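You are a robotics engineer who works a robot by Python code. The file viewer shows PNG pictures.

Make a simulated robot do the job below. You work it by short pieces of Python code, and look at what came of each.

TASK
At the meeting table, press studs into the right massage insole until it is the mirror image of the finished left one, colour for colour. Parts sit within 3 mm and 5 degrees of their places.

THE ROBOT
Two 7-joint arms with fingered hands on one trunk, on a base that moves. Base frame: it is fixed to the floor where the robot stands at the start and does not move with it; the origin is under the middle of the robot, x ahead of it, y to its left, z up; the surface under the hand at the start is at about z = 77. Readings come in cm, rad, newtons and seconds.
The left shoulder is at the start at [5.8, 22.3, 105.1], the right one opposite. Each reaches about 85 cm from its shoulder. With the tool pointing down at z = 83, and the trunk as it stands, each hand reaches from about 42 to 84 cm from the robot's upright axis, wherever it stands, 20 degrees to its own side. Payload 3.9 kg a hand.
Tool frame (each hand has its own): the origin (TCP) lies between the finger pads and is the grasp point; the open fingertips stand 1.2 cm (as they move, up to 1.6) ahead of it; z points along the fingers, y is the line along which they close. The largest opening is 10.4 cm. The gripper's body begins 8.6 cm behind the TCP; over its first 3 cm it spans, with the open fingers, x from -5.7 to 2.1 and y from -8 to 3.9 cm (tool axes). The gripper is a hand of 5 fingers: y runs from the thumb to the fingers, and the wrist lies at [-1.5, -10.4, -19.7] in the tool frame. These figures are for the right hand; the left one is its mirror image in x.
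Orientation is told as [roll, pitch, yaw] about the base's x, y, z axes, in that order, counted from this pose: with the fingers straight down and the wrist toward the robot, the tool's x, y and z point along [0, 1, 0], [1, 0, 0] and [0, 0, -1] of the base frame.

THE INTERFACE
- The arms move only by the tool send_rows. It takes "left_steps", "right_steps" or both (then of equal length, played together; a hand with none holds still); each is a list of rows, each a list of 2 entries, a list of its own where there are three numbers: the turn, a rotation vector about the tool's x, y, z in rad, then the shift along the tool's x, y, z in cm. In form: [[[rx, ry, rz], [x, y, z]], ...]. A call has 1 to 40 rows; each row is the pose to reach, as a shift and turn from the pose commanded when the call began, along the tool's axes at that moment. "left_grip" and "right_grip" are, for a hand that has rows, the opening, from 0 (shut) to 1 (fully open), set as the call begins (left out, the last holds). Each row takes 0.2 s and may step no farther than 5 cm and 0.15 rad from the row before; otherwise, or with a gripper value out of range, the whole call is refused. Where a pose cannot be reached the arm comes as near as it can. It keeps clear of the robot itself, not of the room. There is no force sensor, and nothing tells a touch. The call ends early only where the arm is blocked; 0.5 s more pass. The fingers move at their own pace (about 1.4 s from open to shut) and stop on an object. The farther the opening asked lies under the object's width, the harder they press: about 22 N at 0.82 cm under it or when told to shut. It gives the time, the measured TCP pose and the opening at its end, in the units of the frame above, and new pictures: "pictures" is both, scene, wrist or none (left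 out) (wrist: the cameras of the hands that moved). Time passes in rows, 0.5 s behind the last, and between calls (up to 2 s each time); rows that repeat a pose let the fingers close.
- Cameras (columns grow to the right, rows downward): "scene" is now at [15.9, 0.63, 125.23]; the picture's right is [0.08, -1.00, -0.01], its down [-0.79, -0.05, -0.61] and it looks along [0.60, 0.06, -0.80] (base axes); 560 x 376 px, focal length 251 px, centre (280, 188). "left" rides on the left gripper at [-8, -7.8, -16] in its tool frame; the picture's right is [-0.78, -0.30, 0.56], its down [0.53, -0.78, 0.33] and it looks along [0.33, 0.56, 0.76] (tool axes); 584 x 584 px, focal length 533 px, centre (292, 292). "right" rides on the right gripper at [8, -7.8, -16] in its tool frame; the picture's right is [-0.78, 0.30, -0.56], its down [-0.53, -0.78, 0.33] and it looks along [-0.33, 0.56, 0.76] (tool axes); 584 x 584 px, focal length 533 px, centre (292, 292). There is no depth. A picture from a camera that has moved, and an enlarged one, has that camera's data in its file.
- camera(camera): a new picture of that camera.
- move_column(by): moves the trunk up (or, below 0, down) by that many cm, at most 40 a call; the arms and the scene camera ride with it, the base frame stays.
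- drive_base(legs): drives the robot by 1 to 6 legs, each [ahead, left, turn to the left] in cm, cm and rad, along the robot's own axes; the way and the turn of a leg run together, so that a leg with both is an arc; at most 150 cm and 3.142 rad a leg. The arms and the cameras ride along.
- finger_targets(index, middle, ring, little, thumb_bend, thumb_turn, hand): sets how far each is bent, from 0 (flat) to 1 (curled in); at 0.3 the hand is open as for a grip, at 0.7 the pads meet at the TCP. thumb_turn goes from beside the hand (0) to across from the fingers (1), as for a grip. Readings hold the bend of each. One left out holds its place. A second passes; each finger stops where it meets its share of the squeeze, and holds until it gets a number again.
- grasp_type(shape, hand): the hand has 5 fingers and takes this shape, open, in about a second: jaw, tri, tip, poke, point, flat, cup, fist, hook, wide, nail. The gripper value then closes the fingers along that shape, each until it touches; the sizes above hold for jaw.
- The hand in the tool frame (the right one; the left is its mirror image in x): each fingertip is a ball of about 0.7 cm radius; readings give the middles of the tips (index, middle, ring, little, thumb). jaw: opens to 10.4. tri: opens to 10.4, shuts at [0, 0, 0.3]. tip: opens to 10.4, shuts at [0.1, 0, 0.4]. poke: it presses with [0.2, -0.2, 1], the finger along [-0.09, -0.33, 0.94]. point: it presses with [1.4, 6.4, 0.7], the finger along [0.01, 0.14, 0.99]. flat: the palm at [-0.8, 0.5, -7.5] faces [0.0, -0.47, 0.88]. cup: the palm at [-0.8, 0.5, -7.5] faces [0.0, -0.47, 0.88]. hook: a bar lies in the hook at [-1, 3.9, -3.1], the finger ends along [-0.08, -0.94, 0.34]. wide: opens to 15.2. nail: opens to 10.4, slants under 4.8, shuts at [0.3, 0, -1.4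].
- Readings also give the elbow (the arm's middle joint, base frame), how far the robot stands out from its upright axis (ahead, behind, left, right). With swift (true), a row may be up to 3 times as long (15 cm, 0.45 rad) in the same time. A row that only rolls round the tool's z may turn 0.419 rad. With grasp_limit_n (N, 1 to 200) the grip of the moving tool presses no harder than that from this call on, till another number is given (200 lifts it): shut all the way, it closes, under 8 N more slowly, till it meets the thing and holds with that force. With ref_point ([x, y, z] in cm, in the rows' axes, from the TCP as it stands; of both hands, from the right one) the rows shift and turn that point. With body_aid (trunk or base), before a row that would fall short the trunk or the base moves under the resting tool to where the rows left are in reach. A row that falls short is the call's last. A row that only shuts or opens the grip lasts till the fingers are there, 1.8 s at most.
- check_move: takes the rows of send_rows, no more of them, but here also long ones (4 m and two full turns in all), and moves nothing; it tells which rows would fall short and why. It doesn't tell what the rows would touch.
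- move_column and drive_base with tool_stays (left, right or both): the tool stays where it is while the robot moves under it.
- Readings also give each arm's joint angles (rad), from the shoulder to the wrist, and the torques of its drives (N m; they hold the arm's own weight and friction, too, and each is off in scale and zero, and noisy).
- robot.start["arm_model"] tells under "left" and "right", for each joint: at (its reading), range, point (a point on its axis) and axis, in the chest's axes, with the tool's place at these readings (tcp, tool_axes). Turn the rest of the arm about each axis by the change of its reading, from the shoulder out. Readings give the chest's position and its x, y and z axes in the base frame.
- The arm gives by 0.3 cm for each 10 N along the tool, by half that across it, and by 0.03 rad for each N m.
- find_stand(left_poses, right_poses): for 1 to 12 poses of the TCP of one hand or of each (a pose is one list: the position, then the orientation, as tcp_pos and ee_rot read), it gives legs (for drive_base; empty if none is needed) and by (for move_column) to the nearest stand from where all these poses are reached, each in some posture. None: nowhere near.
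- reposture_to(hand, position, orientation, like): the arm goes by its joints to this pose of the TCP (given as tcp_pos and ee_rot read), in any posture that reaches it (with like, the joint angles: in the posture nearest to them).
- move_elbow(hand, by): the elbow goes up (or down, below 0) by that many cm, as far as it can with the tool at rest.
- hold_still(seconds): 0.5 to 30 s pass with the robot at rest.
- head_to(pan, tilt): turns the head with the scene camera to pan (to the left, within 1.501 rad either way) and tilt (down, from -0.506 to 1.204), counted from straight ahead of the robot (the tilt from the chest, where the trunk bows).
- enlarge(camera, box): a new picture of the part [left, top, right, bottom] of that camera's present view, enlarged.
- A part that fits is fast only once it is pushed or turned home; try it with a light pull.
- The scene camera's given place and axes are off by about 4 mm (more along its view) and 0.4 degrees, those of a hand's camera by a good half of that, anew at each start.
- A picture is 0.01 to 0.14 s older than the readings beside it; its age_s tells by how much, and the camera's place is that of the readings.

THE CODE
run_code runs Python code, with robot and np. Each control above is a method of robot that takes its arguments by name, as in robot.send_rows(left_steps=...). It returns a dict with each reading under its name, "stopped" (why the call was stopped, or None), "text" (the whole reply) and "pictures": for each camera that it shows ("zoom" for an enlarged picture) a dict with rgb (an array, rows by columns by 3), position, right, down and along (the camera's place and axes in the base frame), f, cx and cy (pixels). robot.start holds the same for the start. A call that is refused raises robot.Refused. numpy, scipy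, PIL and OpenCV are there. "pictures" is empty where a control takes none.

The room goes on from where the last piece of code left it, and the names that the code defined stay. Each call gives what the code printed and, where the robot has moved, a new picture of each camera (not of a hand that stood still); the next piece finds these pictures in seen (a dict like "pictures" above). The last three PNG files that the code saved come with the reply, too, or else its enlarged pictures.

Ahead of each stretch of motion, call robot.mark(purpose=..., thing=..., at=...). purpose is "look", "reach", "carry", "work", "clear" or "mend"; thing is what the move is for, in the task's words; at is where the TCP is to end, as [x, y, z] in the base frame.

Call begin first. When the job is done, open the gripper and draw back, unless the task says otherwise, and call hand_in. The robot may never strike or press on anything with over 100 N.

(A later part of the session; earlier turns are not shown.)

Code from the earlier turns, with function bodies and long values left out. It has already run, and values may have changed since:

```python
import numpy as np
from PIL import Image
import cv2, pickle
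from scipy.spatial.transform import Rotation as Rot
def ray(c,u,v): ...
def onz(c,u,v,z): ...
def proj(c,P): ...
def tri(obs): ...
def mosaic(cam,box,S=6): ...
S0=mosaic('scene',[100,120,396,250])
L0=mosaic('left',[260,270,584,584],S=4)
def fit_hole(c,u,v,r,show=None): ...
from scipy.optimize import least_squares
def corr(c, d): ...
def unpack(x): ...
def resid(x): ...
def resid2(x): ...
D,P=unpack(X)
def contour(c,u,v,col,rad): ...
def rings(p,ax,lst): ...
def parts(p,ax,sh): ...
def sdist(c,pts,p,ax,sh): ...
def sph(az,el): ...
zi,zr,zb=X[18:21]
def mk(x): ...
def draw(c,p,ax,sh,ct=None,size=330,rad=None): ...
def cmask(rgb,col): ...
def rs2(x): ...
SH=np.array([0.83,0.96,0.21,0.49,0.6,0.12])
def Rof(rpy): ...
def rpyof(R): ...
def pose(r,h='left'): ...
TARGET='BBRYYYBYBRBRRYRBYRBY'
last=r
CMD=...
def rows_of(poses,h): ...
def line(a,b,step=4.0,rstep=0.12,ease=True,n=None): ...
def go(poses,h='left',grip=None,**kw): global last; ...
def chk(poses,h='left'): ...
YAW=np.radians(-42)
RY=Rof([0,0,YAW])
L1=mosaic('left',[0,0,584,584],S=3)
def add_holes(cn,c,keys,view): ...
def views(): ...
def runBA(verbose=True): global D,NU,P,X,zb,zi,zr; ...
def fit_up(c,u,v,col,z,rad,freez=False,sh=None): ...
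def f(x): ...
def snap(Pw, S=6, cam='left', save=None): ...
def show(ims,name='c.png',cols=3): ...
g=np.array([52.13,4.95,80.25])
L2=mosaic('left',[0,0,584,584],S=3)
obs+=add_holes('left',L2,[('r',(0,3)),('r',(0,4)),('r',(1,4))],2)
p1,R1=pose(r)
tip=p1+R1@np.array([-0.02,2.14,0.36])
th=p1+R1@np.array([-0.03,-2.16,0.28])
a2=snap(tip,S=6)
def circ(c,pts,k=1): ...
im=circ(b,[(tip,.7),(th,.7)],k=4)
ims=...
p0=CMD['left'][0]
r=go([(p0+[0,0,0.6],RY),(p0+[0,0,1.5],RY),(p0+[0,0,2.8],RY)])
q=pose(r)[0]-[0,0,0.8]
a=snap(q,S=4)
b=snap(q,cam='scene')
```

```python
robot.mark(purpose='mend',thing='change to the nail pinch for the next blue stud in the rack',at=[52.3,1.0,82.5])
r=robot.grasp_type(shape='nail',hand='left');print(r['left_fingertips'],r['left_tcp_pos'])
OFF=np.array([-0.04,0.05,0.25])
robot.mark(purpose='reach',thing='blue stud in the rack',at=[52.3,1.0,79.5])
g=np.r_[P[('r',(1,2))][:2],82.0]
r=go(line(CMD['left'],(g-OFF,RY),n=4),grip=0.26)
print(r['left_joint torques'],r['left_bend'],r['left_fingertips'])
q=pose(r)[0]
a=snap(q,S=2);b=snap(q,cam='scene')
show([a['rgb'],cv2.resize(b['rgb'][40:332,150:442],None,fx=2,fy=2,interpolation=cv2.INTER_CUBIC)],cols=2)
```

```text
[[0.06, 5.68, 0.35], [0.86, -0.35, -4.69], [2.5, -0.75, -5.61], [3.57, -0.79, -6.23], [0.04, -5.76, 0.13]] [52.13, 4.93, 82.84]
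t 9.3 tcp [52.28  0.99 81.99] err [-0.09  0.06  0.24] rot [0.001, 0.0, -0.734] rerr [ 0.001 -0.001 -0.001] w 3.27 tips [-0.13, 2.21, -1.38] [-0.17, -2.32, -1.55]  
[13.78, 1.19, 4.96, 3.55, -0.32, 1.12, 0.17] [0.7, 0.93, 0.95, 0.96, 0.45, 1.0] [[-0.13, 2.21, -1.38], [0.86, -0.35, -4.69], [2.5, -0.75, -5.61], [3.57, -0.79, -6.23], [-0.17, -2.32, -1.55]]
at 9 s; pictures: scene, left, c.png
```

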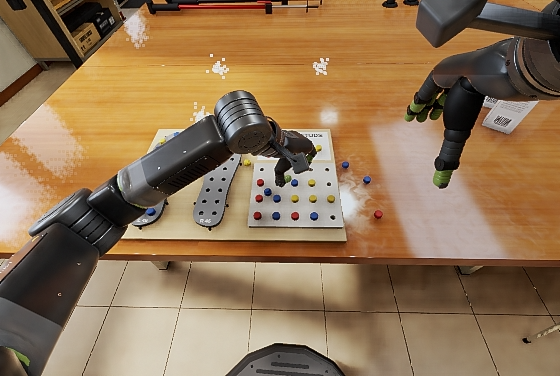

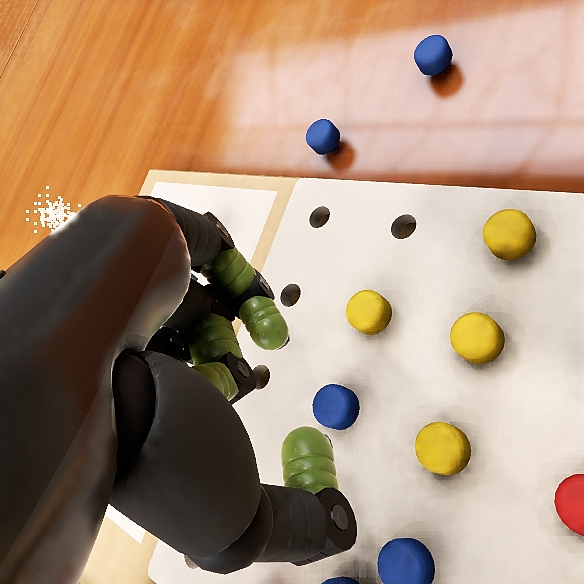

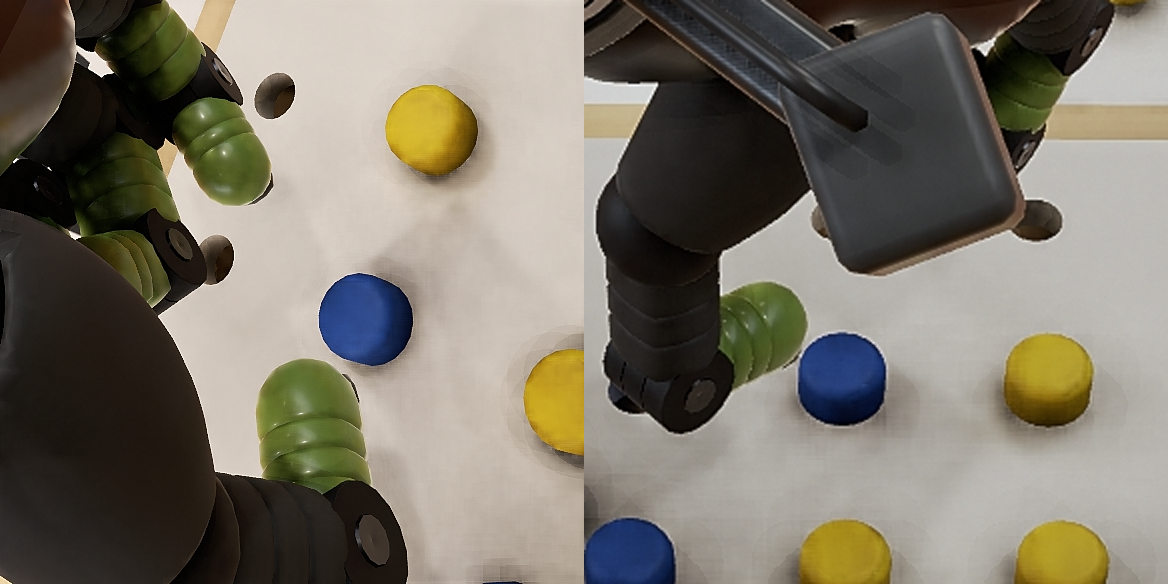

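```python
p1,R1=pose(r)
tip=p1+R1@np.array(r['left_fingertips'][0]);th=p1+R1@np.array(r['left_fingertips'][4])
NA=mosaic('left',[200,230,380,584],S=4);NA=corr(NA,D['left'])
NB=snap(th,cam='scene')
im=circ(NB,[(tip,.7),(th,.7)],k=4)
print(proj(NB,th)*4)
show([circ(NA,[(tip,.7),(th,.7)]),im[300:1200,700:1600]],cols=2)
```

```text
[1119.68242802  752.01807216]
at 9 s; pictures: c.png
```

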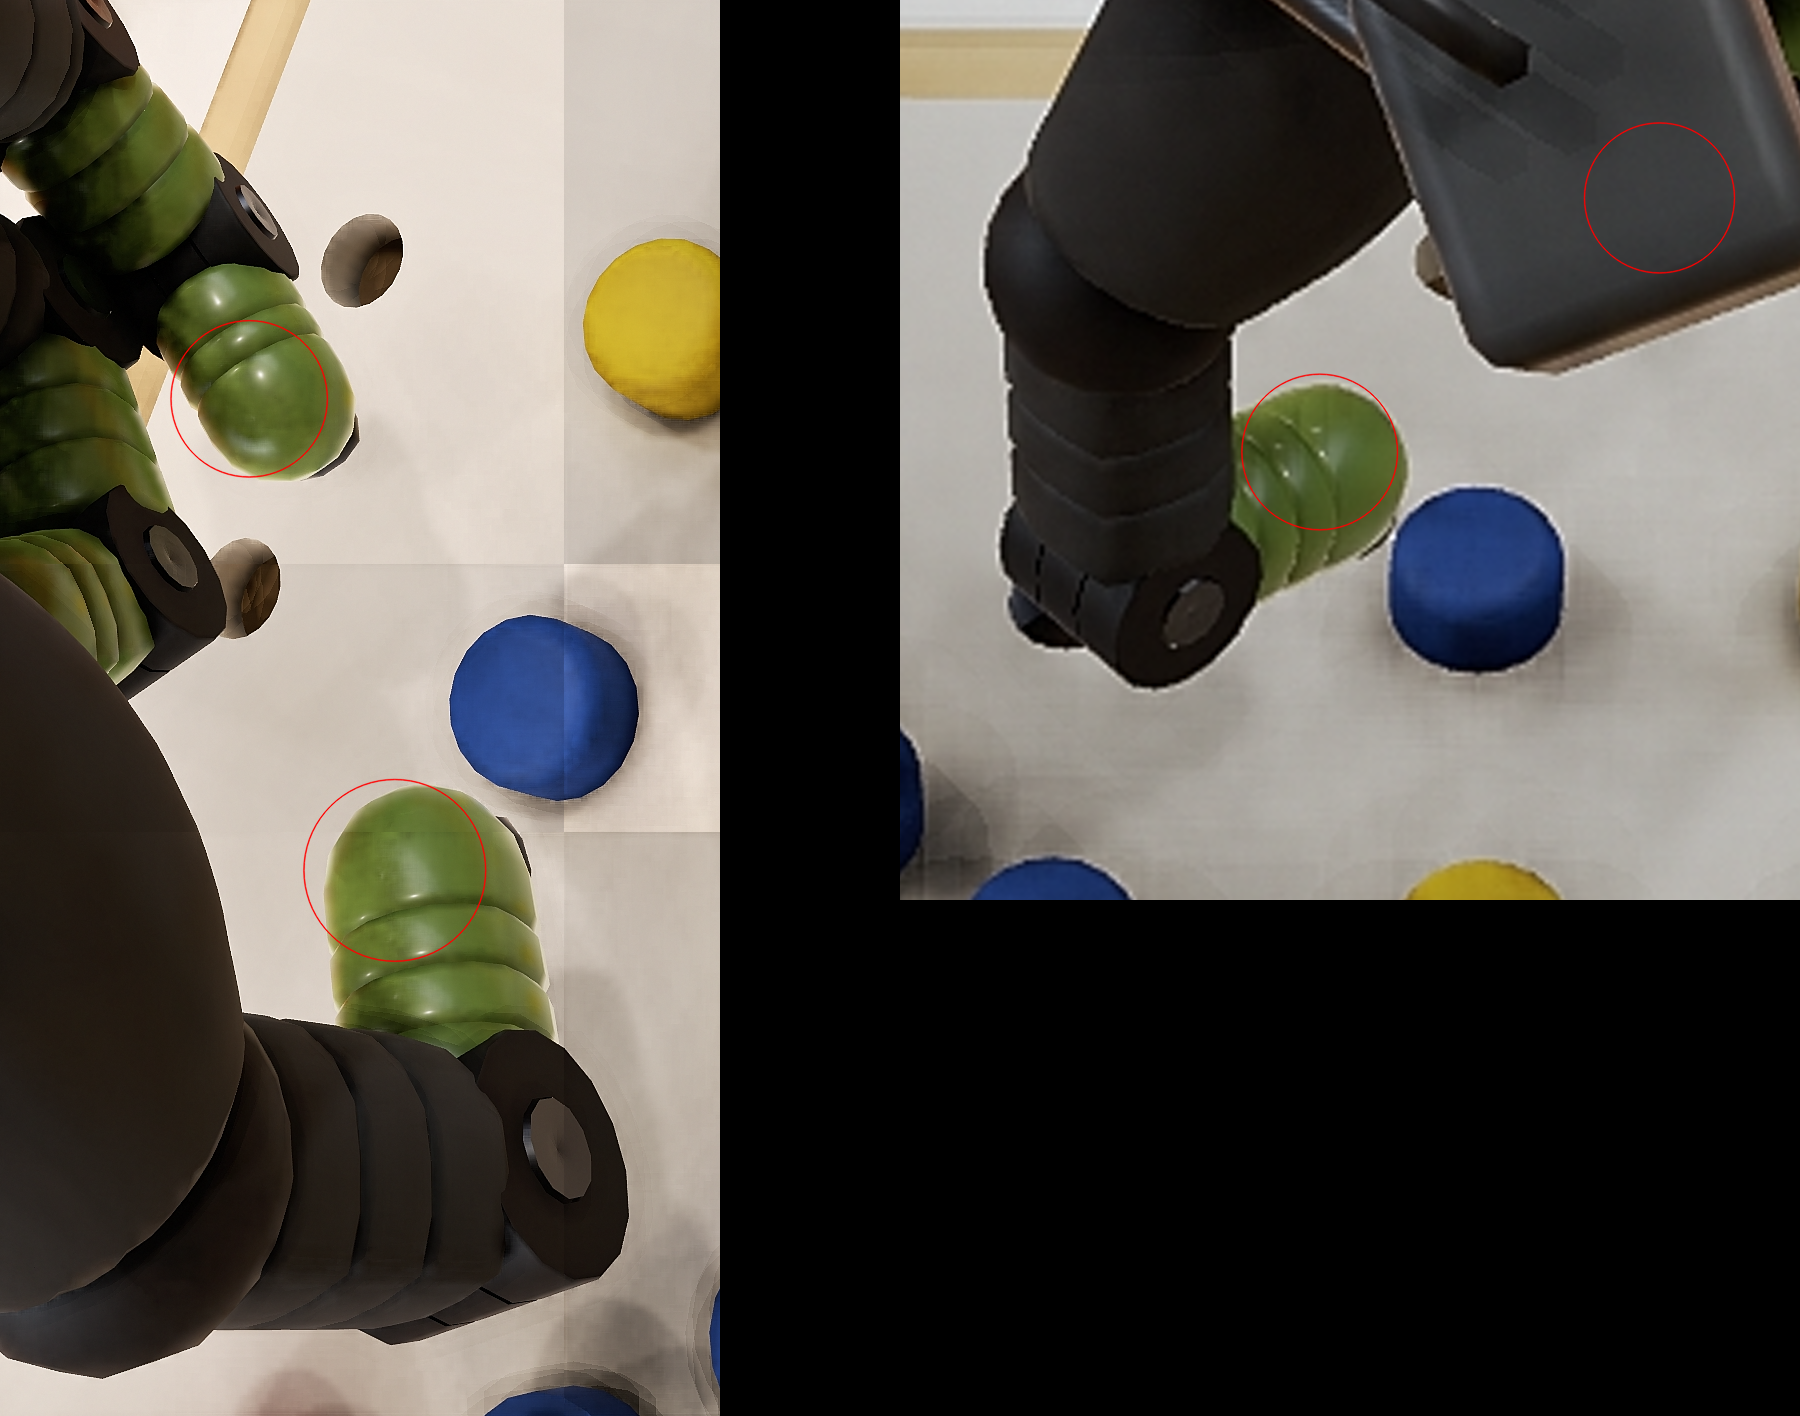

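```python
def intool(c,tcp):
    p,R=tcp;return R.T@(c['position']-p),R.T@np.array([c['right'],c['down'],c['along']]).T
raw=robot.camera(camera='left')['pictures']['left']
for c,t in [(robot.start['pictures']['left'],pose(robot.start)),(L1,L1['tcp']),(L2,L2['tcp']),(raw,pose(r))]:
    a_,b_=intool(c,t);print(a_.round(2),b_.T.round(4).tolist())
for nm,a_,b_ in [('disc',(560,1147),(1193,612)),('nail near corner',(530,872),(1365,553)),('nail tip',(503,819),(1393,520))]:
    Q,e=tri([(NA,*a_),(NB,(b_[0]-900+700)/4,(b_[1]+300)/4)]);print(nm,(R1.T@(Q-p1)).round(2),np.round(e,2))
Q,e=tri([(NA,420,880),(NB,(1330-200)/4,(460+300)/4)]);print('ball',(R1.T@(Q-p1)).round(2),e)
# index joint discs on the plane x=-0.75
for nm,uv in [('DIP',(258,210)),('nail',(350,450)),('nail2',(322,477))]:
    d=R1.T@ray(NA,*uv);o_=R1.T@(NA['position']-p1)
    print(nm,[(o_+d*(x-o_[0])/d[0]).round(2) for x in (-0.9,-0.5,0)])
```

```text
[ -8.    -7.78 -16.02] [[-0.7773, -0.2948, 0.5558], [0.5338, -0.7764, 0.335], [0.3328, 0.557, 0.7609]]
[ -8.05  -7.7  -16.06] [[-0.7748, -0.295, 0.5592], [0.5351, -0.777, 0.3316], [0.3366, 0.5561, 0.7598]]
[ -8.17  -7.79 -15.96] [[-0.7747, -0.294, 0.56], [0.5347, -0.7769, 0.3322], [0.3375, 0.5568, 0.759]]
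[ -8.09  -7.8  -15.9 ] [[-0.7765, -0.2952, 0.5567], [0.5339, -0.7772, 0.3329], [0.3343, 0.5558, 0.7611]]
disc [-1.11 -4.81 -2.27] [0.01 0.01]
nail near corner [-1.2  -2.79 -1.43] [0.01 0.01]
nail tip [-1.11 -2.33 -1.4 ] [0.01 0.01]
ball [-0.72 -2.74 -2.25] [np.float64(0.010092321434048234), np.float64(0.01009232143405857)]
DIP [array([-0.9 ,  3.81, -1.52]), array([-0.5 ,  4.45, -0.72]), array([0.  , 5.26, 0.28])]
nail [array([-0.9 ,  1.2 , -1.36]), array([-0.5 ,  1.7 , -0.55]), array([0.  , 2.32, 0.46])]
nail2 [array([-0.9 ,  0.73, -2.01]), array([-0.5 ,  1.2 , -1.24]), array([ 0.  ,  1.78, -0.27])]
at 9 s; pictures: none, as the robot has not moved
```

```python
CT=[intool(c,t) for c,t in [(robot.start['pictures']['left'],pose(robot.start)),(L1,L1['tcp']),(L2,L2['tcp']),(raw,pose(r))]]
camR=Rot.from_matrix([CT[0][1]]).mean().as_matrix();camp=np.array([-8.0,-7.8,-16.0])
def toolcam(c,d=None):
    o=dict(c);o['position']=camp;o['right'],o['down'],o['along']=camR.T
    return corr(o,np.zeros(6) if d is None else d)
def onx(c,u,v,x):
    d=ray(c,u,v);return c['position']+d*(x-c['position'][0])/d[0]
T=toolcam(NA)
print('nail: proj tips',proj(T,np.array([r['left_fingertips'][0],r['left_fingertips'][4]])))
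for nm,pts,x in [('thumb',[(425,880),(437,960),(445,1020)],-0.17),('index',[(275,405),(250,355),(228,308)],-0.13),('index mid',[(140,200),(80,120)],-0.13),('thumb disc',[(560,1147)],-1.0),('DIP disc',[(258,210)],-0.85),('thumb nail',[(503,819),(530,872)],-0.6),('idx nail',[(322,477),(355,440)],-0.4)]:
    print(nm,[onx(T,*q,x).round(2) for q in pts])
T=toolcam(L1)
print('tip: proj tips',proj(T,np.array([[-0.02,2.14,0.36],[-0.03,-2.16,0.28]])))
for nm,pts,x in [('index',[(876,1047),(836,1002)],-0.02),('DIP disc',[(846,922)],-0.75),('PIP disc',[(732,795)],-0.85),('thumb disc',[(987,1396)],-0.86),('thumb nail',[(1054,1400),(1035,1425)],-0.5)]:
    print(nm,[onx(T,*q,x).round(2) for q in pts])
```

```text
nail: proj tips [[264.03463431 394.33752406]
 [410.1661016  857.84725586]]
thumb [array([-0.17, -2.49, -1.43]), array([-0.17, -3.16, -1.65]), array([-0.17, -3.63, -1.82])]
index [array([-0.13,  2.14, -1.24]), array([-0.13,  2.65, -1.4 ]), array([-0.13,  3.14, -1.52])]
index mid [array([-0.13,  4.01, -2.48]), array([-0.13,  4.68, -3.09])]
thumb disc [array([-1.  , -4.89, -2.34])]
DIP disc [array([-0.85,  3.73, -1.71])]
thumb nail [array([-0.6 , -2.07, -0.63]), array([-0.6 , -2.51, -0.49])]
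idx nail [array([-0.4 ,  1.16, -1.34]), array([-0.4 ,  1.84, -0.48])]
tip: proj tips [[ 872.88395932 1032.61049654]
 [ 980.67083538 1344.47541789]]
index [array([-0.02,  1.9 ,  0.31]), array([-0.02,  2.38, -0.35])]
DIP disc [array([-0.75,  3.  , -0.81])]
PIP disc [array([-0.85,  4.05, -2.8 ])]
thumb disc [array([-0.86, -3.32, -1.67])]
thumb nail [array([-0.5, -3. ,  0.6]), array([-0.5 , -3.34, -0.09])]
at 9 s; pictures: none, as the robot has not moved
```

```python
PIN=np.array([-0.2,-0.05,0])
s_=P[('r',(1,2))]
g=np.r_[s_[:2],78.6]-RY@PIN
OFF=np.array([-0.06,0.06,0.25])
r=go([(g-OFF+[0,0,1.7],RY),(g-OFF+[0,0,0.6],RY),(g-OFF,RY)],grip=0.225)
print(r['left_joint torques'],r['left_bend'])
a=snap(s_+[0,0,0.5],S=3);b=snap(s_+[0,0,0.5],cam='scene')
show([a['rgb'],cv2.resize(b['rgb'][40:332,134:426],None,fx=2,fy=2,interpolation=cv2.INTER_CUBIC)],cols=2)
```

```text
t 10.3 tcp [52.66  1.11 78.45] err [0.1  0.08 0.1 ] rot [-0.001, 0.0, -0.734] rerr [-0.001  0.001 -0.001] w 2.31 tips [-0.2, 1.88, -1.43] [-0.13, -2.0, -1.48]  
[13.91, 0.67, 4.57, 4.26, -0.33, 1.21, 0.16] [0.72, 0.93, 0.95, 0.96, 0.5, 1.0]
at 10 s; pictures: scene, left, c.png
```

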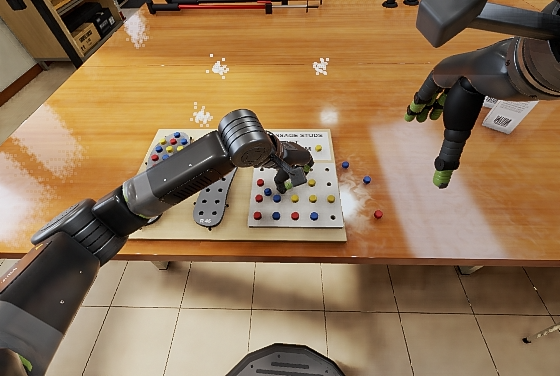

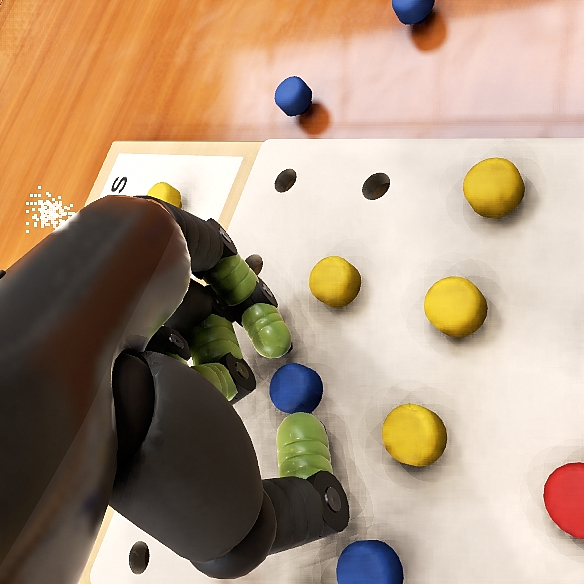

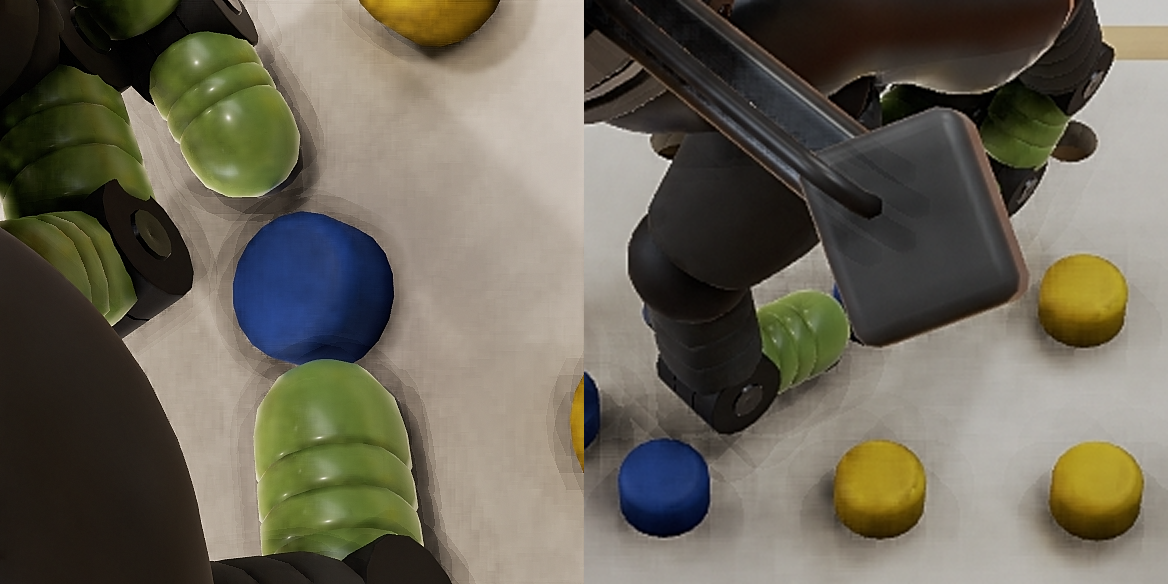

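```python
import time
t0=time.time()
def view(r=None,S=3):
    c=mosaic('left',[0,0,584,584],S=S);c['tcp']=pose(r or last);return c
def find_holes(c,keys,verbose=False):
    cc=corr(c,D['left']);out=[];H_,W_=c['rgb'].shape[:2]
    for k in keys:
        uv=proj(cc,P[k]);dep=np.dot(P[k]-cc['position'],cc['along']);rh=0.522 if k[0]=='h' else 0.572
        rad=rh*c['f']/dep*0.92
        if dep<5 or not(1.2*rad<uv[0]<W_-1.2*rad and 1.2*rad<uv[1]<H_-1.2*rad):continue
        try:q,e,pts=fit_hole(c,*uv,rad)
        except Exception:continue
        w=np.array([onz(cc,*t,P[k][2])[:2] for t in pts]);A=np.c_[2*w,np.ones(len(w))];s2=np.linalg.lstsq(A,(w**2).sum(1),rcond=None)[0]
        rr_=np.sqrt(s2[2]+s2[0]**2+s2[1]**2);sd=np.std(np.linalg.norm(w-s2[:2],axis=1))
        if verbose:print(k,round(2*rr_,3),round(sd,3),(s2[:2]-P[k][:2]).round(2),len(pts))
        if sd<0.012 and abs(rr_-rh)<0.03 and len(pts)>35 and np.linalg.norm(s2[:2]-P[k][:2])<0.6: out.append((k,proj(cc,np.r_[s2[:2],P[k][2]])))
    return out
def pnp(c,hs_):
    def f(d):
        cc=corr(c,D['left']+d)
        return np.r_[np.concatenate([(proj(cc,P[k])-uv)/0.6 for k,uv in hs_]) if hs_ else [],d/np.array([.06]*3+[.002]*3)]
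    s=least_squares(f,np.zeros(6),x_scale='jac');cc=corr(c,D['left']+s.x)
    Rw=np.array([cc['right'],cc['down'],cc['along']]).T@camR.T
    cc['T']=(cc['position']-Rw@camp,Rw)   # frame of the tool as the camera defines it
    cc['res']=np.abs(s.fun[:-6]).max()*0.6 if hs_ else 0
    return cc
RK=[('r',(i,j)) for i in range(4) for j in range(5)];HK=[('h',k) for k in range(20)]
V=view();print(time.time()-t0)
hh=find_holes(V,[k for k in RK if k[1][0]==0 or k[1] in [(1,1),(1,4),(3,4)]],True)
Vc=pnp(V,hh);pT,RT=Vc['T'];print('T',pT.round(2),rpyof(RT).round(4),Vc['res'],V['tcp'][0])
uv=proj(Vc,s_+[0,0,0.45]);q,e,ct=fit_up(Vc,*uv,'b',zr,100);print('stud',q.round(2),s_.round(2),e,'in T',(RT.T@(q-pT)).round(2))
T=toolcam(V);ft=np.array(last['left_fingertips'])
im=circ(T,[(ft[0],.7),(ft[4],.75),(RT.T@(q+[0,0,0.82]-pT),0.05)])
show([cv2.resize(im[880:1480,650:1150],None,fx=2,fy=2,interpolation=cv2.INTER_CUBIC)])
```

```text
16.975836992263794
('r', (0, 0)) 1.139 0.003 [-0.2  -0.15] 71
('r', (0, 1)) 2.051 0.143 [0.04 0.  ] 60
('r', (0, 2)) 1.923 0.144 [ 0.1  -0.02] 50
('r', (0, 3)) 1.762 0.161 [-0.01  0.21] 60
('r', (0, 4)) 1.14 0.003 [-0.21 -0.08] 71
('r', (1, 1)) 1.847 0.106 [0.1 0.1] 52
('r', (1, 4)) 1.141 0.003 [-0.19 -0.07] 72
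T [52.68  0.99 78.53] [ 0.0033  0.0013 -0.7313] 0.24488817815586117 [52.66  1.11 78.45]
stud [52.34  0.97 79.05] [52.33  0.98 79.05] 0.6635171915286264 in T [-0.24 -0.24 -0.52]
at 10 s; pictures: c.png
```

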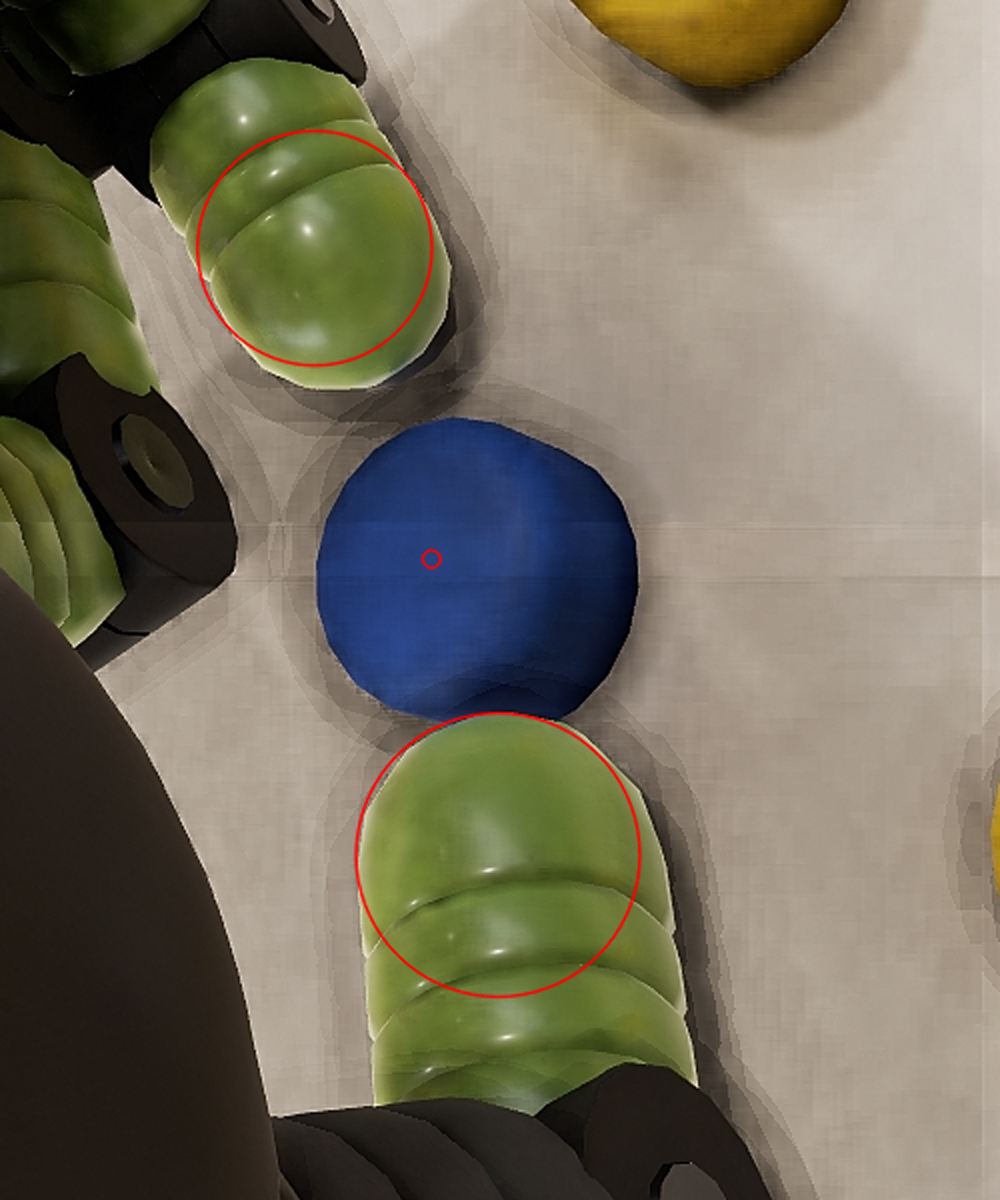

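```python
p0=CMD['left'][0]+[0,0,-0.13]
r=go([(p0,RY)]);print(r['left_joint torques'])
r=go([(p0,RY)],grip=0.0,grasp_limit_n=5);print(r['left_joint torques'],r['left_bend'])
a=snap(s_+[0,0,0.5],S=4);b=snap(s_+[0,0,0.5],cam='scene')
show([a['rgb'],cv2.resize(b['rgb'][40:332,134:426],None,fx=2,fy=2,interpolation=cv2.INTER_CUBIC)],cols=2)
```

```text
t 10.8 tcp [52.55  1.07 78.37] err [-0.01  0.04  0.15] rot [-0.001, 0.0, -0.734] rerr [-0.001  0.001 -0.001] w 2.36 tips [-0.2, 1.88, -1.43] [-0.13, -2.0, -1.48]  
[13.93, -0.02, 4.72, 3.22, -0.29, 1.13, 0.15]
t 12.2 tcp [52.54  1.06 78.37] err [-0.02  0.03  0.15] rot [-0.001, 0.0, -0.734] rerr [-0.001  0.001 -0.001] w 1.18 tips [-0.32, 1.28, -1.26] [-0.27, -1.46, -1.53]  
[14.04, 0.95, 4.22, 3.33, -0.3, 1.06, 0.17] [0.74, 0.97, 0.98, 0.99, 0.5, 1.0]
at 12 s; pictures: scene, left, c.png
```

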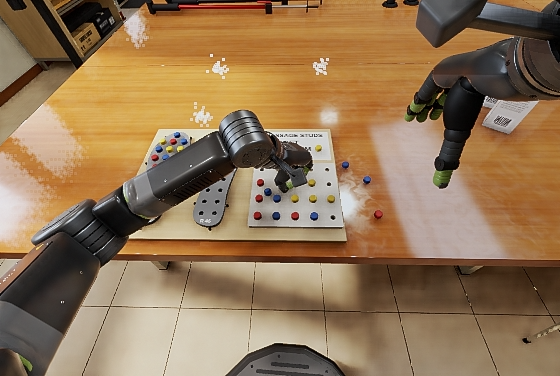

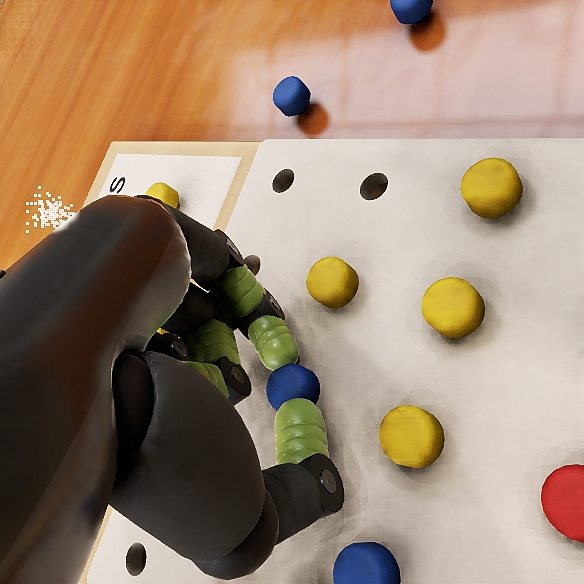

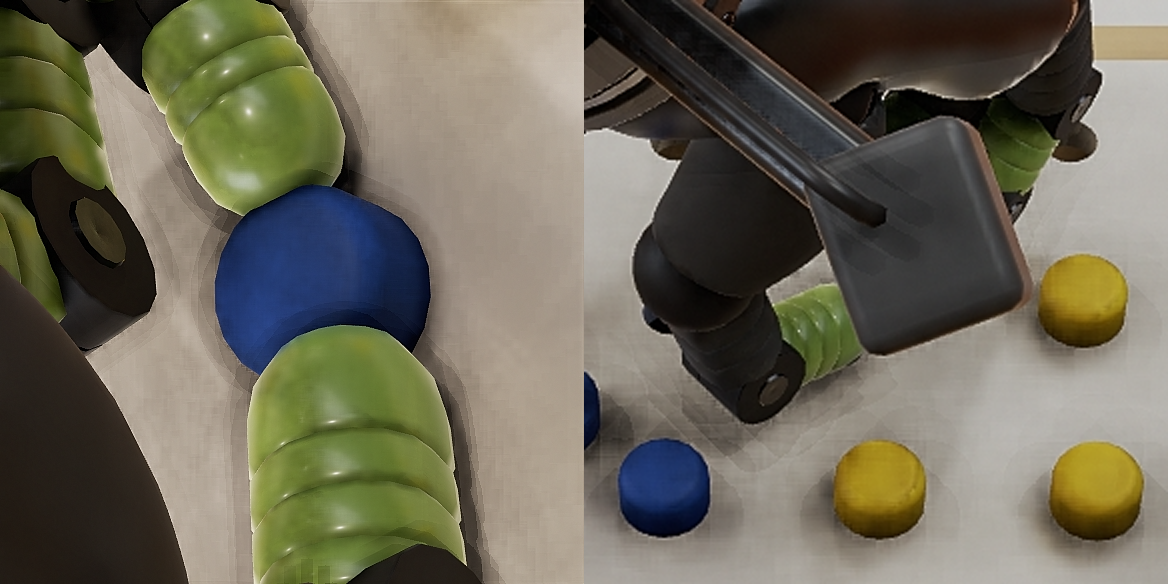

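```python
robot.mark(purpose='carry',thing='blue stud to the toe hole of the right insole',at=[68.2,20.8,78.7])
p0=CMD['left'][0]
a0=a
r=go([(p0+[0,0,0.45],RY)]);print(r['left_joint torques'],r['left_bend'])
a=snap(s_+[0,0,0.9],S=4)
def tcrop(c,pt=(-0.3,-0.1,-1.1),half=2.6,size=584):
    T=toolcam(c);uv=proj(T,np.array(pt));rad=half*c['f']/18.5;k=size/(2*rad)
    M=np.array([[k,0,-(uv[0]-rad-0.5)*k-0.5],[0,k,-(uv[1]-rad-0.5)*k-0.5]])
    return cv2.warpAffine(c['rgb'],M,(size,size),flags=cv2.INTER_CUBIC)
show([tcrop(a0),tcrop(a)],cols=2)
```

```text
t 12.9 tcp [52.66  1.01 78.94] err [ 0.1  -0.02  0.27] rot [-0.001, 0.0, -0.734] rerr [-0.001  0.001 -0.001] w 1.14 tips [-0.32, 1.28, -1.26] [-0.27, -1.46, -1.53]  
[14.17, 0.96, 4.57, 4.18, -0.24, 0.98, 0.19] [0.74, 1.0, 1.0, 1.0, 0.5, 1.0]
at 13 s; pictures: scene, left, c.png
```

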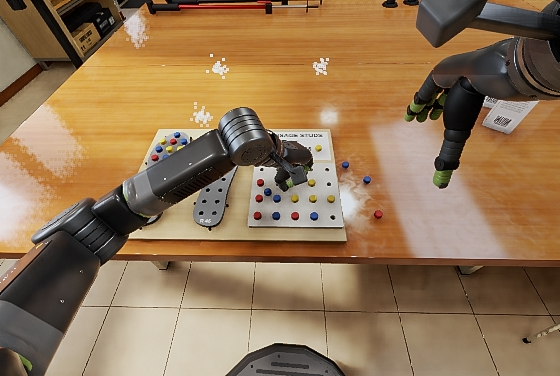

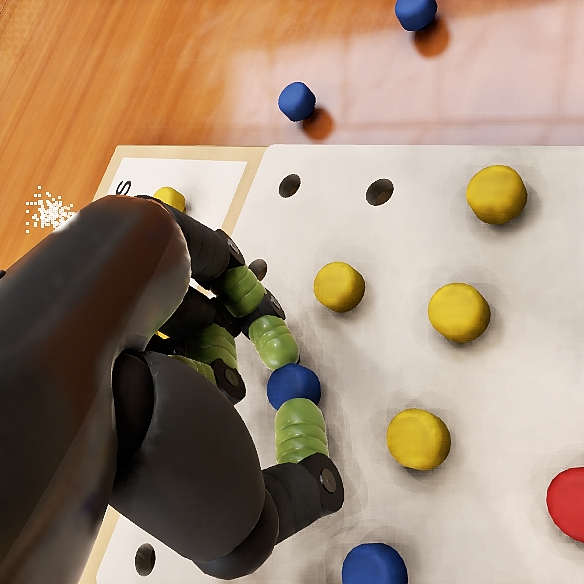

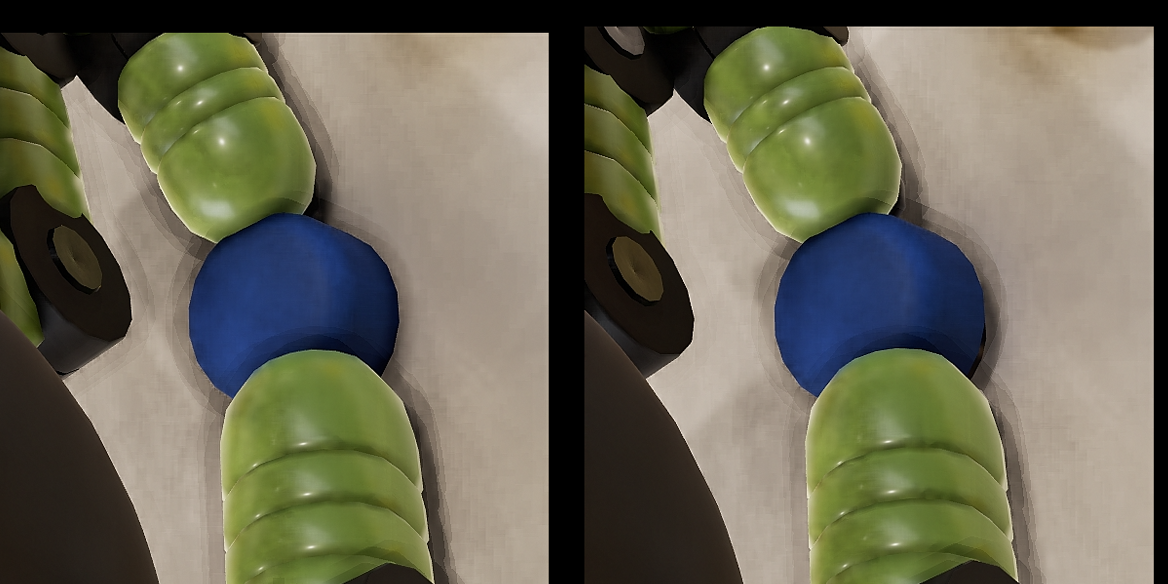

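```python
V=view();T=toolcam(V)
for nm,pts,x in [('thumb disc',[(328*3,481*3)],-1.1),('DIP disc',[(275*3,307*3)],-1.0),('mid disc',[(230*3,382*3)],0.25)]:
    print(nm,[onx(T,*q,x).round(2) for q in pts])
# in-hand stud pose in the camera's tool frame
def inhand(c,col,p0=(-0.25,-0.15,-0.45),ax0=(0,0,-1.),free=True,tips=None,dbg=False):
    T=toolcam(c);p0=np.array(p0,float);ax0=np.array(ax0,float)
    uv=proj(T,p0+ax0*0.45);sc=T['f']/18.5
    ct=contour(T,*uv,col,1.7*sc)
    f_=T['rgb'].astype(int);gm=((f_[...,1]>f_[...,0]*1.04)&(f_[...,1]>f_[...,2]*1.15)).astype(np.uint8)
    gm=cv2.morphologyEx(gm,cv2.MORPH_OPEN,np.ones((3,3)))
    dt=cv2.distanceTransform(1-gm,cv2.DIST_L2,3)
    ct=ct[dt[ct[:,1].astype(int),ct[:,0].astype(int)]>0.09*sc]
    e1=np.cross(ax0,[0,1,0.]);e1/=np.linalg.norm(e1);e2=np.array([0,1.,0])
    def mk(x):
        ax=ax0+e1*x[3]+e2*x[4];ax/=np.linalg.norm(ax);return p0+ax0*0.5+x[:3]-ax*0.5,ax
    def f(x):
        p,ax=mk(x);return np.r_[sdist(T,ct,p,ax,SH),x[2]/0.05,x[3:]/(0.15 if free else 0.001)]
    s=least_squares(f,np.zeros(5),loss='soft_l1',f_scale=0.7)
    p,ax=mk(s.x);return p,ax,np.median(abs(s.fun[:-3])),draw(T,p,ax,SH,ct,size=440)
SH=np.array([0.833,0.98,0.21,0.49,0.6,0.12])
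p_,ax_,e,im=inhand(V,'b');print(p_.round(2),ax_.round(3),e);show([im])
print('pin',tri([(corr(S0,D['scene']),829,101),(corr(L0,D['left']),876,164)]),tri([(corr(S0,D['scene']),845,259),(corr(L0,D['left']),1252,520)]))
def fpts(op=0.3):
    segs=[((1.37,0.68,.66),(3.0,1.2,.76)),((3.0,1.2,.76),(4.4,2.9,.8)),((-1.37,0.88,.72),(-3.85,1.7,.95))]
    out=[]
    for a,b in segs:
        for t in np.linspace(0,1,7):
            q=np.array(a)*(1-t)+np.array(b)*t
            out+=[q,q+[np.sign(q[0])*op,0,0]]
    return np.array(out)
FP=fpts()
def clr(c,others,yaw,dz=0):
    if len(others)==0:return 9
    xy=c[:2]+np.outer(FP[:,0],[np.cos(yaw),np.sin(yaw)])
    d=np.linalg.norm(xy[:,None]-np.array(others)[None,:,:2],axis=2)-0.63
    h=FP[:,1:2]+dz-0.77
    return (np.hypot(np.maximum(d,0),np.maximum(h,0))-0.2-FP[:,2:3]).min()
HP=np.array([P[('h',k)] for k in range(20)])
YS=np.radians(np.arange(-100,51,2))
for lo,hi,need in [(-100,50,0.25),(-100,10,0.2),(-100,10,0.0),(-100,-30,-0.1),(-100,50,0.4)]:
    rem=list(range(20));order=[]
    ys=YS[(YS>=np.radians(lo)-1e-6)&(YS<=np.radians(hi)+1e-6)]
    while rem:
        best=None
        for k in rem:
            o_=HP[[j for j in rem if j!=k]]
            for y in ys:
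                c_=clr(HP[k],o_,y);sc=-abs(y-YAW)-0.001*k*(-1) if c_>=need else -10+c_
                if best is None or sc>best[0]:best=(sc,k,y,c_)
        order.append(best);rem.remove(best[1])
    print(lo,hi,need,[(k,int(round(np.degrees(y))),round(float(c_),2)) for _,k,y,c_ in order[::-1]])
```

```text
thumb disc [array([-1.1 , -3.95, -2.52])]
DIP disc [array([-1.  ,  2.43, -1.86])]
mid disc [array([ 0.25, -0.4 , -3.9 ])]
[-0.21 -0.25 -0.65] [-0.053 -0.033 -0.998] 0.24402178734840163
pin (array([68.26510955, 17.22668804, 78.80198708]), [np.float64(0.042100361704581125), np.float64(0.042100361704586184)]) (array([58.39557452, 14.82355728, 78.84893334]), [np.float64(0.032277306764297464), np.float64(0.03227730676429194)])
-100 50 0.25 [(9, -42, 9.0), (11, -50, 0.28), (8, -42, 0.53), (10, 12, 0.33), (6, -66, 0.35), (5, -42, 0.53), (7, -16, 0.26), (4, -42, 0.53), (2, -66, 0.28), (3, 42, 0.25), (1, -42, 0.53), (0, -70, 0.26), (12, -60, 0.27), (13, -42, 0.49), (14, -60, 0.27), (15, -42, 0.48), (16, -62, 0.27), (17, -42, 0.49), (18, -64, 0.27), (19, -42, 0.48)]
-100 10 0.2 [(3, -42, 9.0), (5, -66, 0.3), (2, -42, 0.53), (4, -16, 0.23), (7, -64, 0.28), (6, -42, 0.48), (8, -56, -0.1), (1, -42, 0.53), (0, -70, 0.26), (15, -42, 6.73), (16, -62, 0.27), (17, -42, 0.49), (18, -64, 0.27), (14, -42, 0.53), (13, -62, 0.22), (9, -42, 0.48), (12, -42, 0.53), (11, -60, 0.21), (10, -50, 0.23), (19, -42, 0.48)]
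-100 10 0.0 [(3, -42, 9.0), (5, -62, 0.09), (2, -42, 0.53), (4, -20, 0.03), (7, -60, 0.08), (6, -42, 0.48), (8, -56, -0.1), (1, -42, 0.53), (0, -66, 0.06), (15, -42, 6.73), (16, -56, 0.0), (17, -42, 0.49), (18, -60, 0.08), (11, -42, 1.92), (12, -56, 0.08), (13, -42, 0.49), (14, -54, 0.02), (9, -46, 0.07), (10, -46, 0.08), (19, -42, 0.48)]
-100 -30 -0.1 [(3, -42, 9.0), (5, -58, -0.1), (4, -42, 0.53), (2, -58, -0.11), (1, -42, 0.53), (0, -64, -0.03), (7, -56, -0.1), (6, -42, 0.48), (8, -56, -0.1), (17, -42, 9.35), (18, -56, -0.1), (15, -42, 0.54), (16, -54, -0.07), (11, -42, 1.92), (12, -52, -0.1), (13, -42, 0.49), (14, -50, -0.1), (10, -44, -0.02), (9, -42, -0.1), (19, -42, 0.48)]
-100 50 0.4 [(9, -42, 9.0), (11, -54, 0.48), (8, -42, 0.53), (10, 14, 0.43), (6, -68, 0.46), (5, -42, 0.53), (7, -12, 0.47), (4, -42, 0.53), (2, -70, 0.48), (3, 46, 0.41), (1, -42, 0.53), (0, -74, 0.46), (12, -64, 0.48), (13, -42, 0.49), (14, -64, 0.46), (15, -42, 0.48), (16, -66, 0.47), (17, -42, 0.49), (18, -68, 0.48), (19, -42, 0.48)]
at 13 s; pictures: c.png
```

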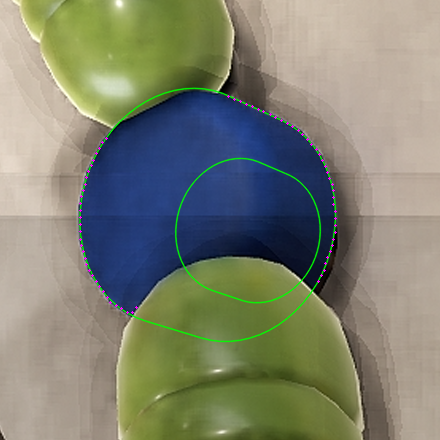

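```python
def fpts(op=0.3):
    segs=[((1.45,0.7,.66),(2.7,1.22,.76)),((2.7,1.22,.76),(4.2,2.9,.8)),((-1.3,0.9,.72),(-3.75,1.8,.95))]
    out=[]
    for a,b in segs:
        for t in np.linspace(0,1,7):
            q=np.array(a)*(1-t)+np.array(b)*t
            out+=[q,q+[np.sign(q[0])*op,0,0]]
    return np.array(out)
FP=fpts()
YS=np.radians(np.arange(-90,21,3))
from functools import lru_cache
NB_={k:[j for j in range(20) if j!=k and np.linalg.norm(HP[j]-HP[k])<7] for k in range(20)}
CL={(k,j):np.array([clr(HP[k],HP[[j]],y) for y in YS]) for k in range(20) for j in NB_[k]}
def opt(k,filled):
    c=np.full(len(YS),9.)
    for j in NB_[k]:
        if filled>>j&1:c=np.minimum(c,CL[k,j])
    cost=np.abs(YS-np.radians(-45))+10*np.maximum(0.4-c,0);i=cost.argmin();return cost[i],YS[i],c[i]
beam={0:(0,[])}
for n in range(16):
    nb={}
    for f_,(c0,path_) in beam.items():
        for k in range(16):
            if f_>>k&1 or (n==0 and TARGET[k]!='B'):continue
            c,y,cl=opt(k,f_);c+=0.004*(np.linalg.norm(HP[k]-HP[path_[-1][0]]) if path_ else 0)
            g_=f_|1<<k
            if g_ not in nb or nb[g_][0]>c0+c:nb[g_]=(c0+c,path_+[(k,int(round(np.degrees(y))),round(float(cl),2))])
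    beam=nb
PLAN=list(beam.values())[0];print(PLAN,[TARGET[k] for k,_,_ in PLAN[1]])
def Rtilt(yawdeg,tdeg): # tdeg>0: camera side (tool -x) goes down
    return Rof([0,0,np.radians(yawdeg)])@Rot.from_rotvec([0,np.radians(tdeg),0]).as_matrix()
print((Rtilt(0,45)@np.array([-8,-7.8,-16])).round(1))
for nm,pp,y,t in [('h16',HP[16],-87,70),('h18',HP[18],-87,70),('h19',HP[19],-45,70),('ly1',[58.4,13.3,78],-10,-12),('ly2',[61.3,0.9,78],-85,-12),('ly2',[61.3,0.9,78],-85,-25)]:
    print(nm,y,t);chk([(np.array(pp,float),Rtilt(y,t))])
```

```text
(np.float64(6.915800077184352), [(6, -45, 9.0), (5, -45, 0.42), (3, -69, 0.47), (2, -45, 0.42), (4, -12, 0.51), (1, -45, 0.42), (0, -75, 0.54), (9, -45, 0.8), (13, -45, 2.97), (12, -45, 0.42), (14, -60, 0.42), (15, -42, 0.49), (11, -63, 0.42), (10, -45, 0.42), (7, -66, 0.48), (8, -54, 0.0)]) ['B', 'Y', 'Y', 'R', 'Y', 'B', 'B', 'R', 'Y', 'R', 'R', 'B', 'R', 'B', 'Y', 'B']
[ -7.8 -17.    5.7]
h16 -87 70
every row is in reach
left fingertips at the last pose, as now bent (base frame): [[45.0, 19.6, 79.4], [41.2, 21.0, 82.0], [41.0, 21.3, 83.8], [40.9, 21.3, 85.0], [44.6, 22.4, 79.5]]
h18 -87 70
every row is in reach
left fingertips at the last pose, as now bent (base frame): [[41.9, 19.5, 79.4], [38.1, 20.9, 82.0], [37.9, 21.2, 83.8], [37.8, 21.2, 85.0], [41.5, 22.3, 79.5]]
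h19 -45 70
every row is in reach
left fingertips at the last pose, as now bent (base frame): [[43.2, 16.1, 79.4], [39.5, 14.6, 82.0], [39.2, 14.7, 83.8], [39.1, 14.7, 85.0], [41.1, 17.9, 79.5]]
ly1 -10 -12
every row is in reach
left fingertips at the last pose, as now bent (base frame): [[59.8, 13.0, 79.4], [58.5, 15.4, 83.5], [58.5, 17.1, 83.8], [58.7, 18.3, 84.1], [57.0, 13.6, 79.6]]
ly2 -85 -12
every row is in reach
left fingertips at the last pose, as now bent (base frame): [[61.5, -0.4, 79.4], [63.4, 1.4, 83.5], [65.1, 1.8, 83.9], [66.2, 1.9, 84.1], [61.3, 2.4, 79.6]]
ly2 -85 -25
left hand would fall short: row 1 (row 1: joint 4 at its end (1 is at the shoulder); short by 1.0 cm and 0.087 rad; the last pose is in reach with the trunk moved by -15.0 cm; with body_aid the robot looks for a place from which the rows are in reach)
left fingertips at the last pose, as now bent (base frame): [[61.8, -0.4, 79.4], [64.5, 1.5, 82.9], [66.3, 1.9, 82.9], [67.5, 2.0, 82.9], [61.6, 2.4, 79.6]]
at 13 s; pictures: scene
```

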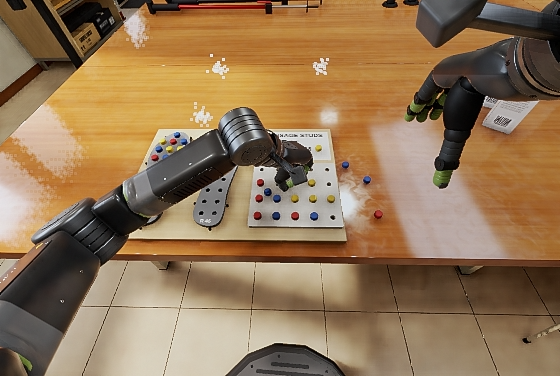

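```python
YS=np.radians(np.arange(-117,52,3))
CL={(k,j):np.array([clr(HP[k],HP[[j]],y) for y in YS]) for k in range(20) for j in NB_[k]}
def opt(k,filled):
    c=np.full(len(YS),9.)
    for j in NB_[k]:
        if filled>>j&1:c=np.minimum(c,CL[k,j])
    cost=np.abs(YS-np.radians(-45))**1.3+30*np.maximum(0.33-c,0);i=cost.argmin();return cost[i],YS[i],c[i]
opt=lru_cache(None)(opt)
NM={k:sum(1<<j for j in NB_[k]) for k in range(20)}
beam={0:(0,[])}
for n in range(16):
    nb={}
    for f_,(c0,path_) in beam.items():
        for k in range(16):
            if f_>>k&1 or (n==0 and TARGET[k]!='B'):continue
            c,y,cl=opt(k,f_&NM[k]);c+=0.004*(np.linalg.norm(HP[k]-HP[path_[-1][0]]) if path_ else 0)
            g_=f_|1<<k
            if g_ not in nb or nb[g_][0]>c0+c:nb[g_]=(c0+c,path_+[(k,int(round(np.degrees(y))),round(float(cl),2))])
    beam=nb
PLAN=list(beam.values())[0];print(PLAN,[TARGET[k] for k,_,_ in PLAN[1]])
```

```text
(np.float64(4.734586311883928), [(6, -45, 9.0), (5, -45, 0.42), (8, -63, 0.35), (9, -45, 0.39), (11, -51, 0.34), (10, 12, 0.35), (12, -60, 0.4), (13, -45, 0.39), (14, -60, 0.42), (15, -45, 0.39), (7, -15, 0.41), (4, -45, 0.42), (2, -66, 0.33), (1, -45, 0.42), (3, 45, 0.39), (0, -72, 0.39)]) ['B', 'Y', 'B', 'R', 'R', 'B', 'R', 'Y', 'R', 'B', 'Y', 'Y', 'R', 'B', 'Y', 'B']
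at 13 s; pictures: none, as the robot has not moved
```

```python
def arc(a,b,top,up=1.2,down=1.2,step=3.6,rstep=0.125):
    # rise straight, swing over, come straight down
    (p0,Ra),(p1,Rb)=a,b
    rv=Rot.from_matrix(Ra.T@Rb).as_rotvec()
    A=p0+[0,0,up];B=p1+[0,0,down]
    c1=np.r_[A[:2],max(A[2],top+(top-A[2])/3)];c2=np.r_[B[:2],max(B[2],top+(top-B[2])/3)]
    L=np.linalg.norm(B-A)
    n=int(np.ceil(max(1.5*L/step/1.25+0.5,1.5*np.linalg.norm(rv)/rstep,3)))
    out=[(A,Ra)] if up>0 else []
    for i in range(1,n+1):
        t=i/n;q=(1-t)**3*A+3*(1-t)**2*t*c1+3*(1-t)*t*t*c2+t**3*B
        out.append((q,Ra@Rot.from_rotvec(rv*(3*t*t-2*t**3)).as_matrix()))
    if down>0:out.append((p1.copy(),Rb))
    return out
OFF=np.array([0.04,-0.06,0.26])  # camera-defined tool minus commanded
held=np.array([-0.2,-0.22,-0.63])
k=6;Rk=RY
tcp=HP[k]+[0,0,1.05]-Rk@held
robot.mark(purpose='carry',thing='blue stud to its hole in the right insole',at=(tcp-[0,0,1.05]).round(1).tolist())
path=arc(CMD['left'],(tcp-OFF,Rk),top=82.3,up=0.8,down=0.9)
print([p.round(1).tolist() for p,_ in path])
r=go(path)
V=view();hh=find_holes(V,HK,True);Vc=pnp(V,hh);pT,RT=Vc['T'];print('T',pT.round(2),rpyof(RT).round(4),Vc['res'],(pT-CMD['left'][0]).round(2))
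p_,ax_,e,im=inhand(V,'b',held);print(p_.round(2),ax_.round(3),e)
tipw=pT+RT@(p_-0.6*ax_);print('stem tip - hole',(tipw-HP[k]).round(2))
Image.fromarray(V['rgb'][::2,::2]).save('v.png')
b=snap(HP[k],cam='scene');show([im,b['rgb']])
```

```text
[[52.6, 1.0, 79.5], [53.1, 1.9, 80.8], [54.6, 4.3, 81.8], [56.6, 7.5, 82.2], [58.7, 10.9, 82.3], [60.7, 14.1, 82.0], [62.2, 16.5, 81.3], [62.7, 17.4, 80.3], [62.7, 17.4, 79.4]]
t 15.1 tcp [62.75 17.22 79.28] err [ 0.02 -0.13 -0.1 ] rot [-0.001, 0.0, -0.734] rerr [-0.001  0.001 -0.001] w 1.14 tips [-0.29, 1.21, -1.25] [-0.27, -1.46, -1.53]  
('h', 0) 1.88 0.14 [ 0.06 -0.01] 57
('h', 1) 1.55 0.083 [-0.37 -0.19] 64
('h', 2) 1.746 0.117 [ 0.03 -0.01] 63
('h', 3) 1.169 0.106 [-0.01 -0.05] 54
('h', 4) 1.608 0.123 [ 0.26 -0.03] 57
('h', 5) 1.609 0.1 [-0.04  0.08] 57
('h', 6) 1.55 0.053 [0.23 0.08] 57
('h', 8) 1.038 0.003 [ 0.01 -0.06] 67
('h', 9) 1.039 0.003 [ 0.01 -0.05] 71
('h', 11) 1.04 0.002 [ 0.03 -0.05] 68
T [62.87 17.2  79.4 ] [-0.0011  0.0009 -0.7325] 0.308838734783194 [ 0.14 -0.16  0.02]
[-0.22 -0.27 -0.68] [-0.059 -0.047 -0.997] 0.3859598277405212
stem tip - hole [ 0.09 -0.07  0.26]
at 15 s; pictures: scene, left, v.png, c.png
```

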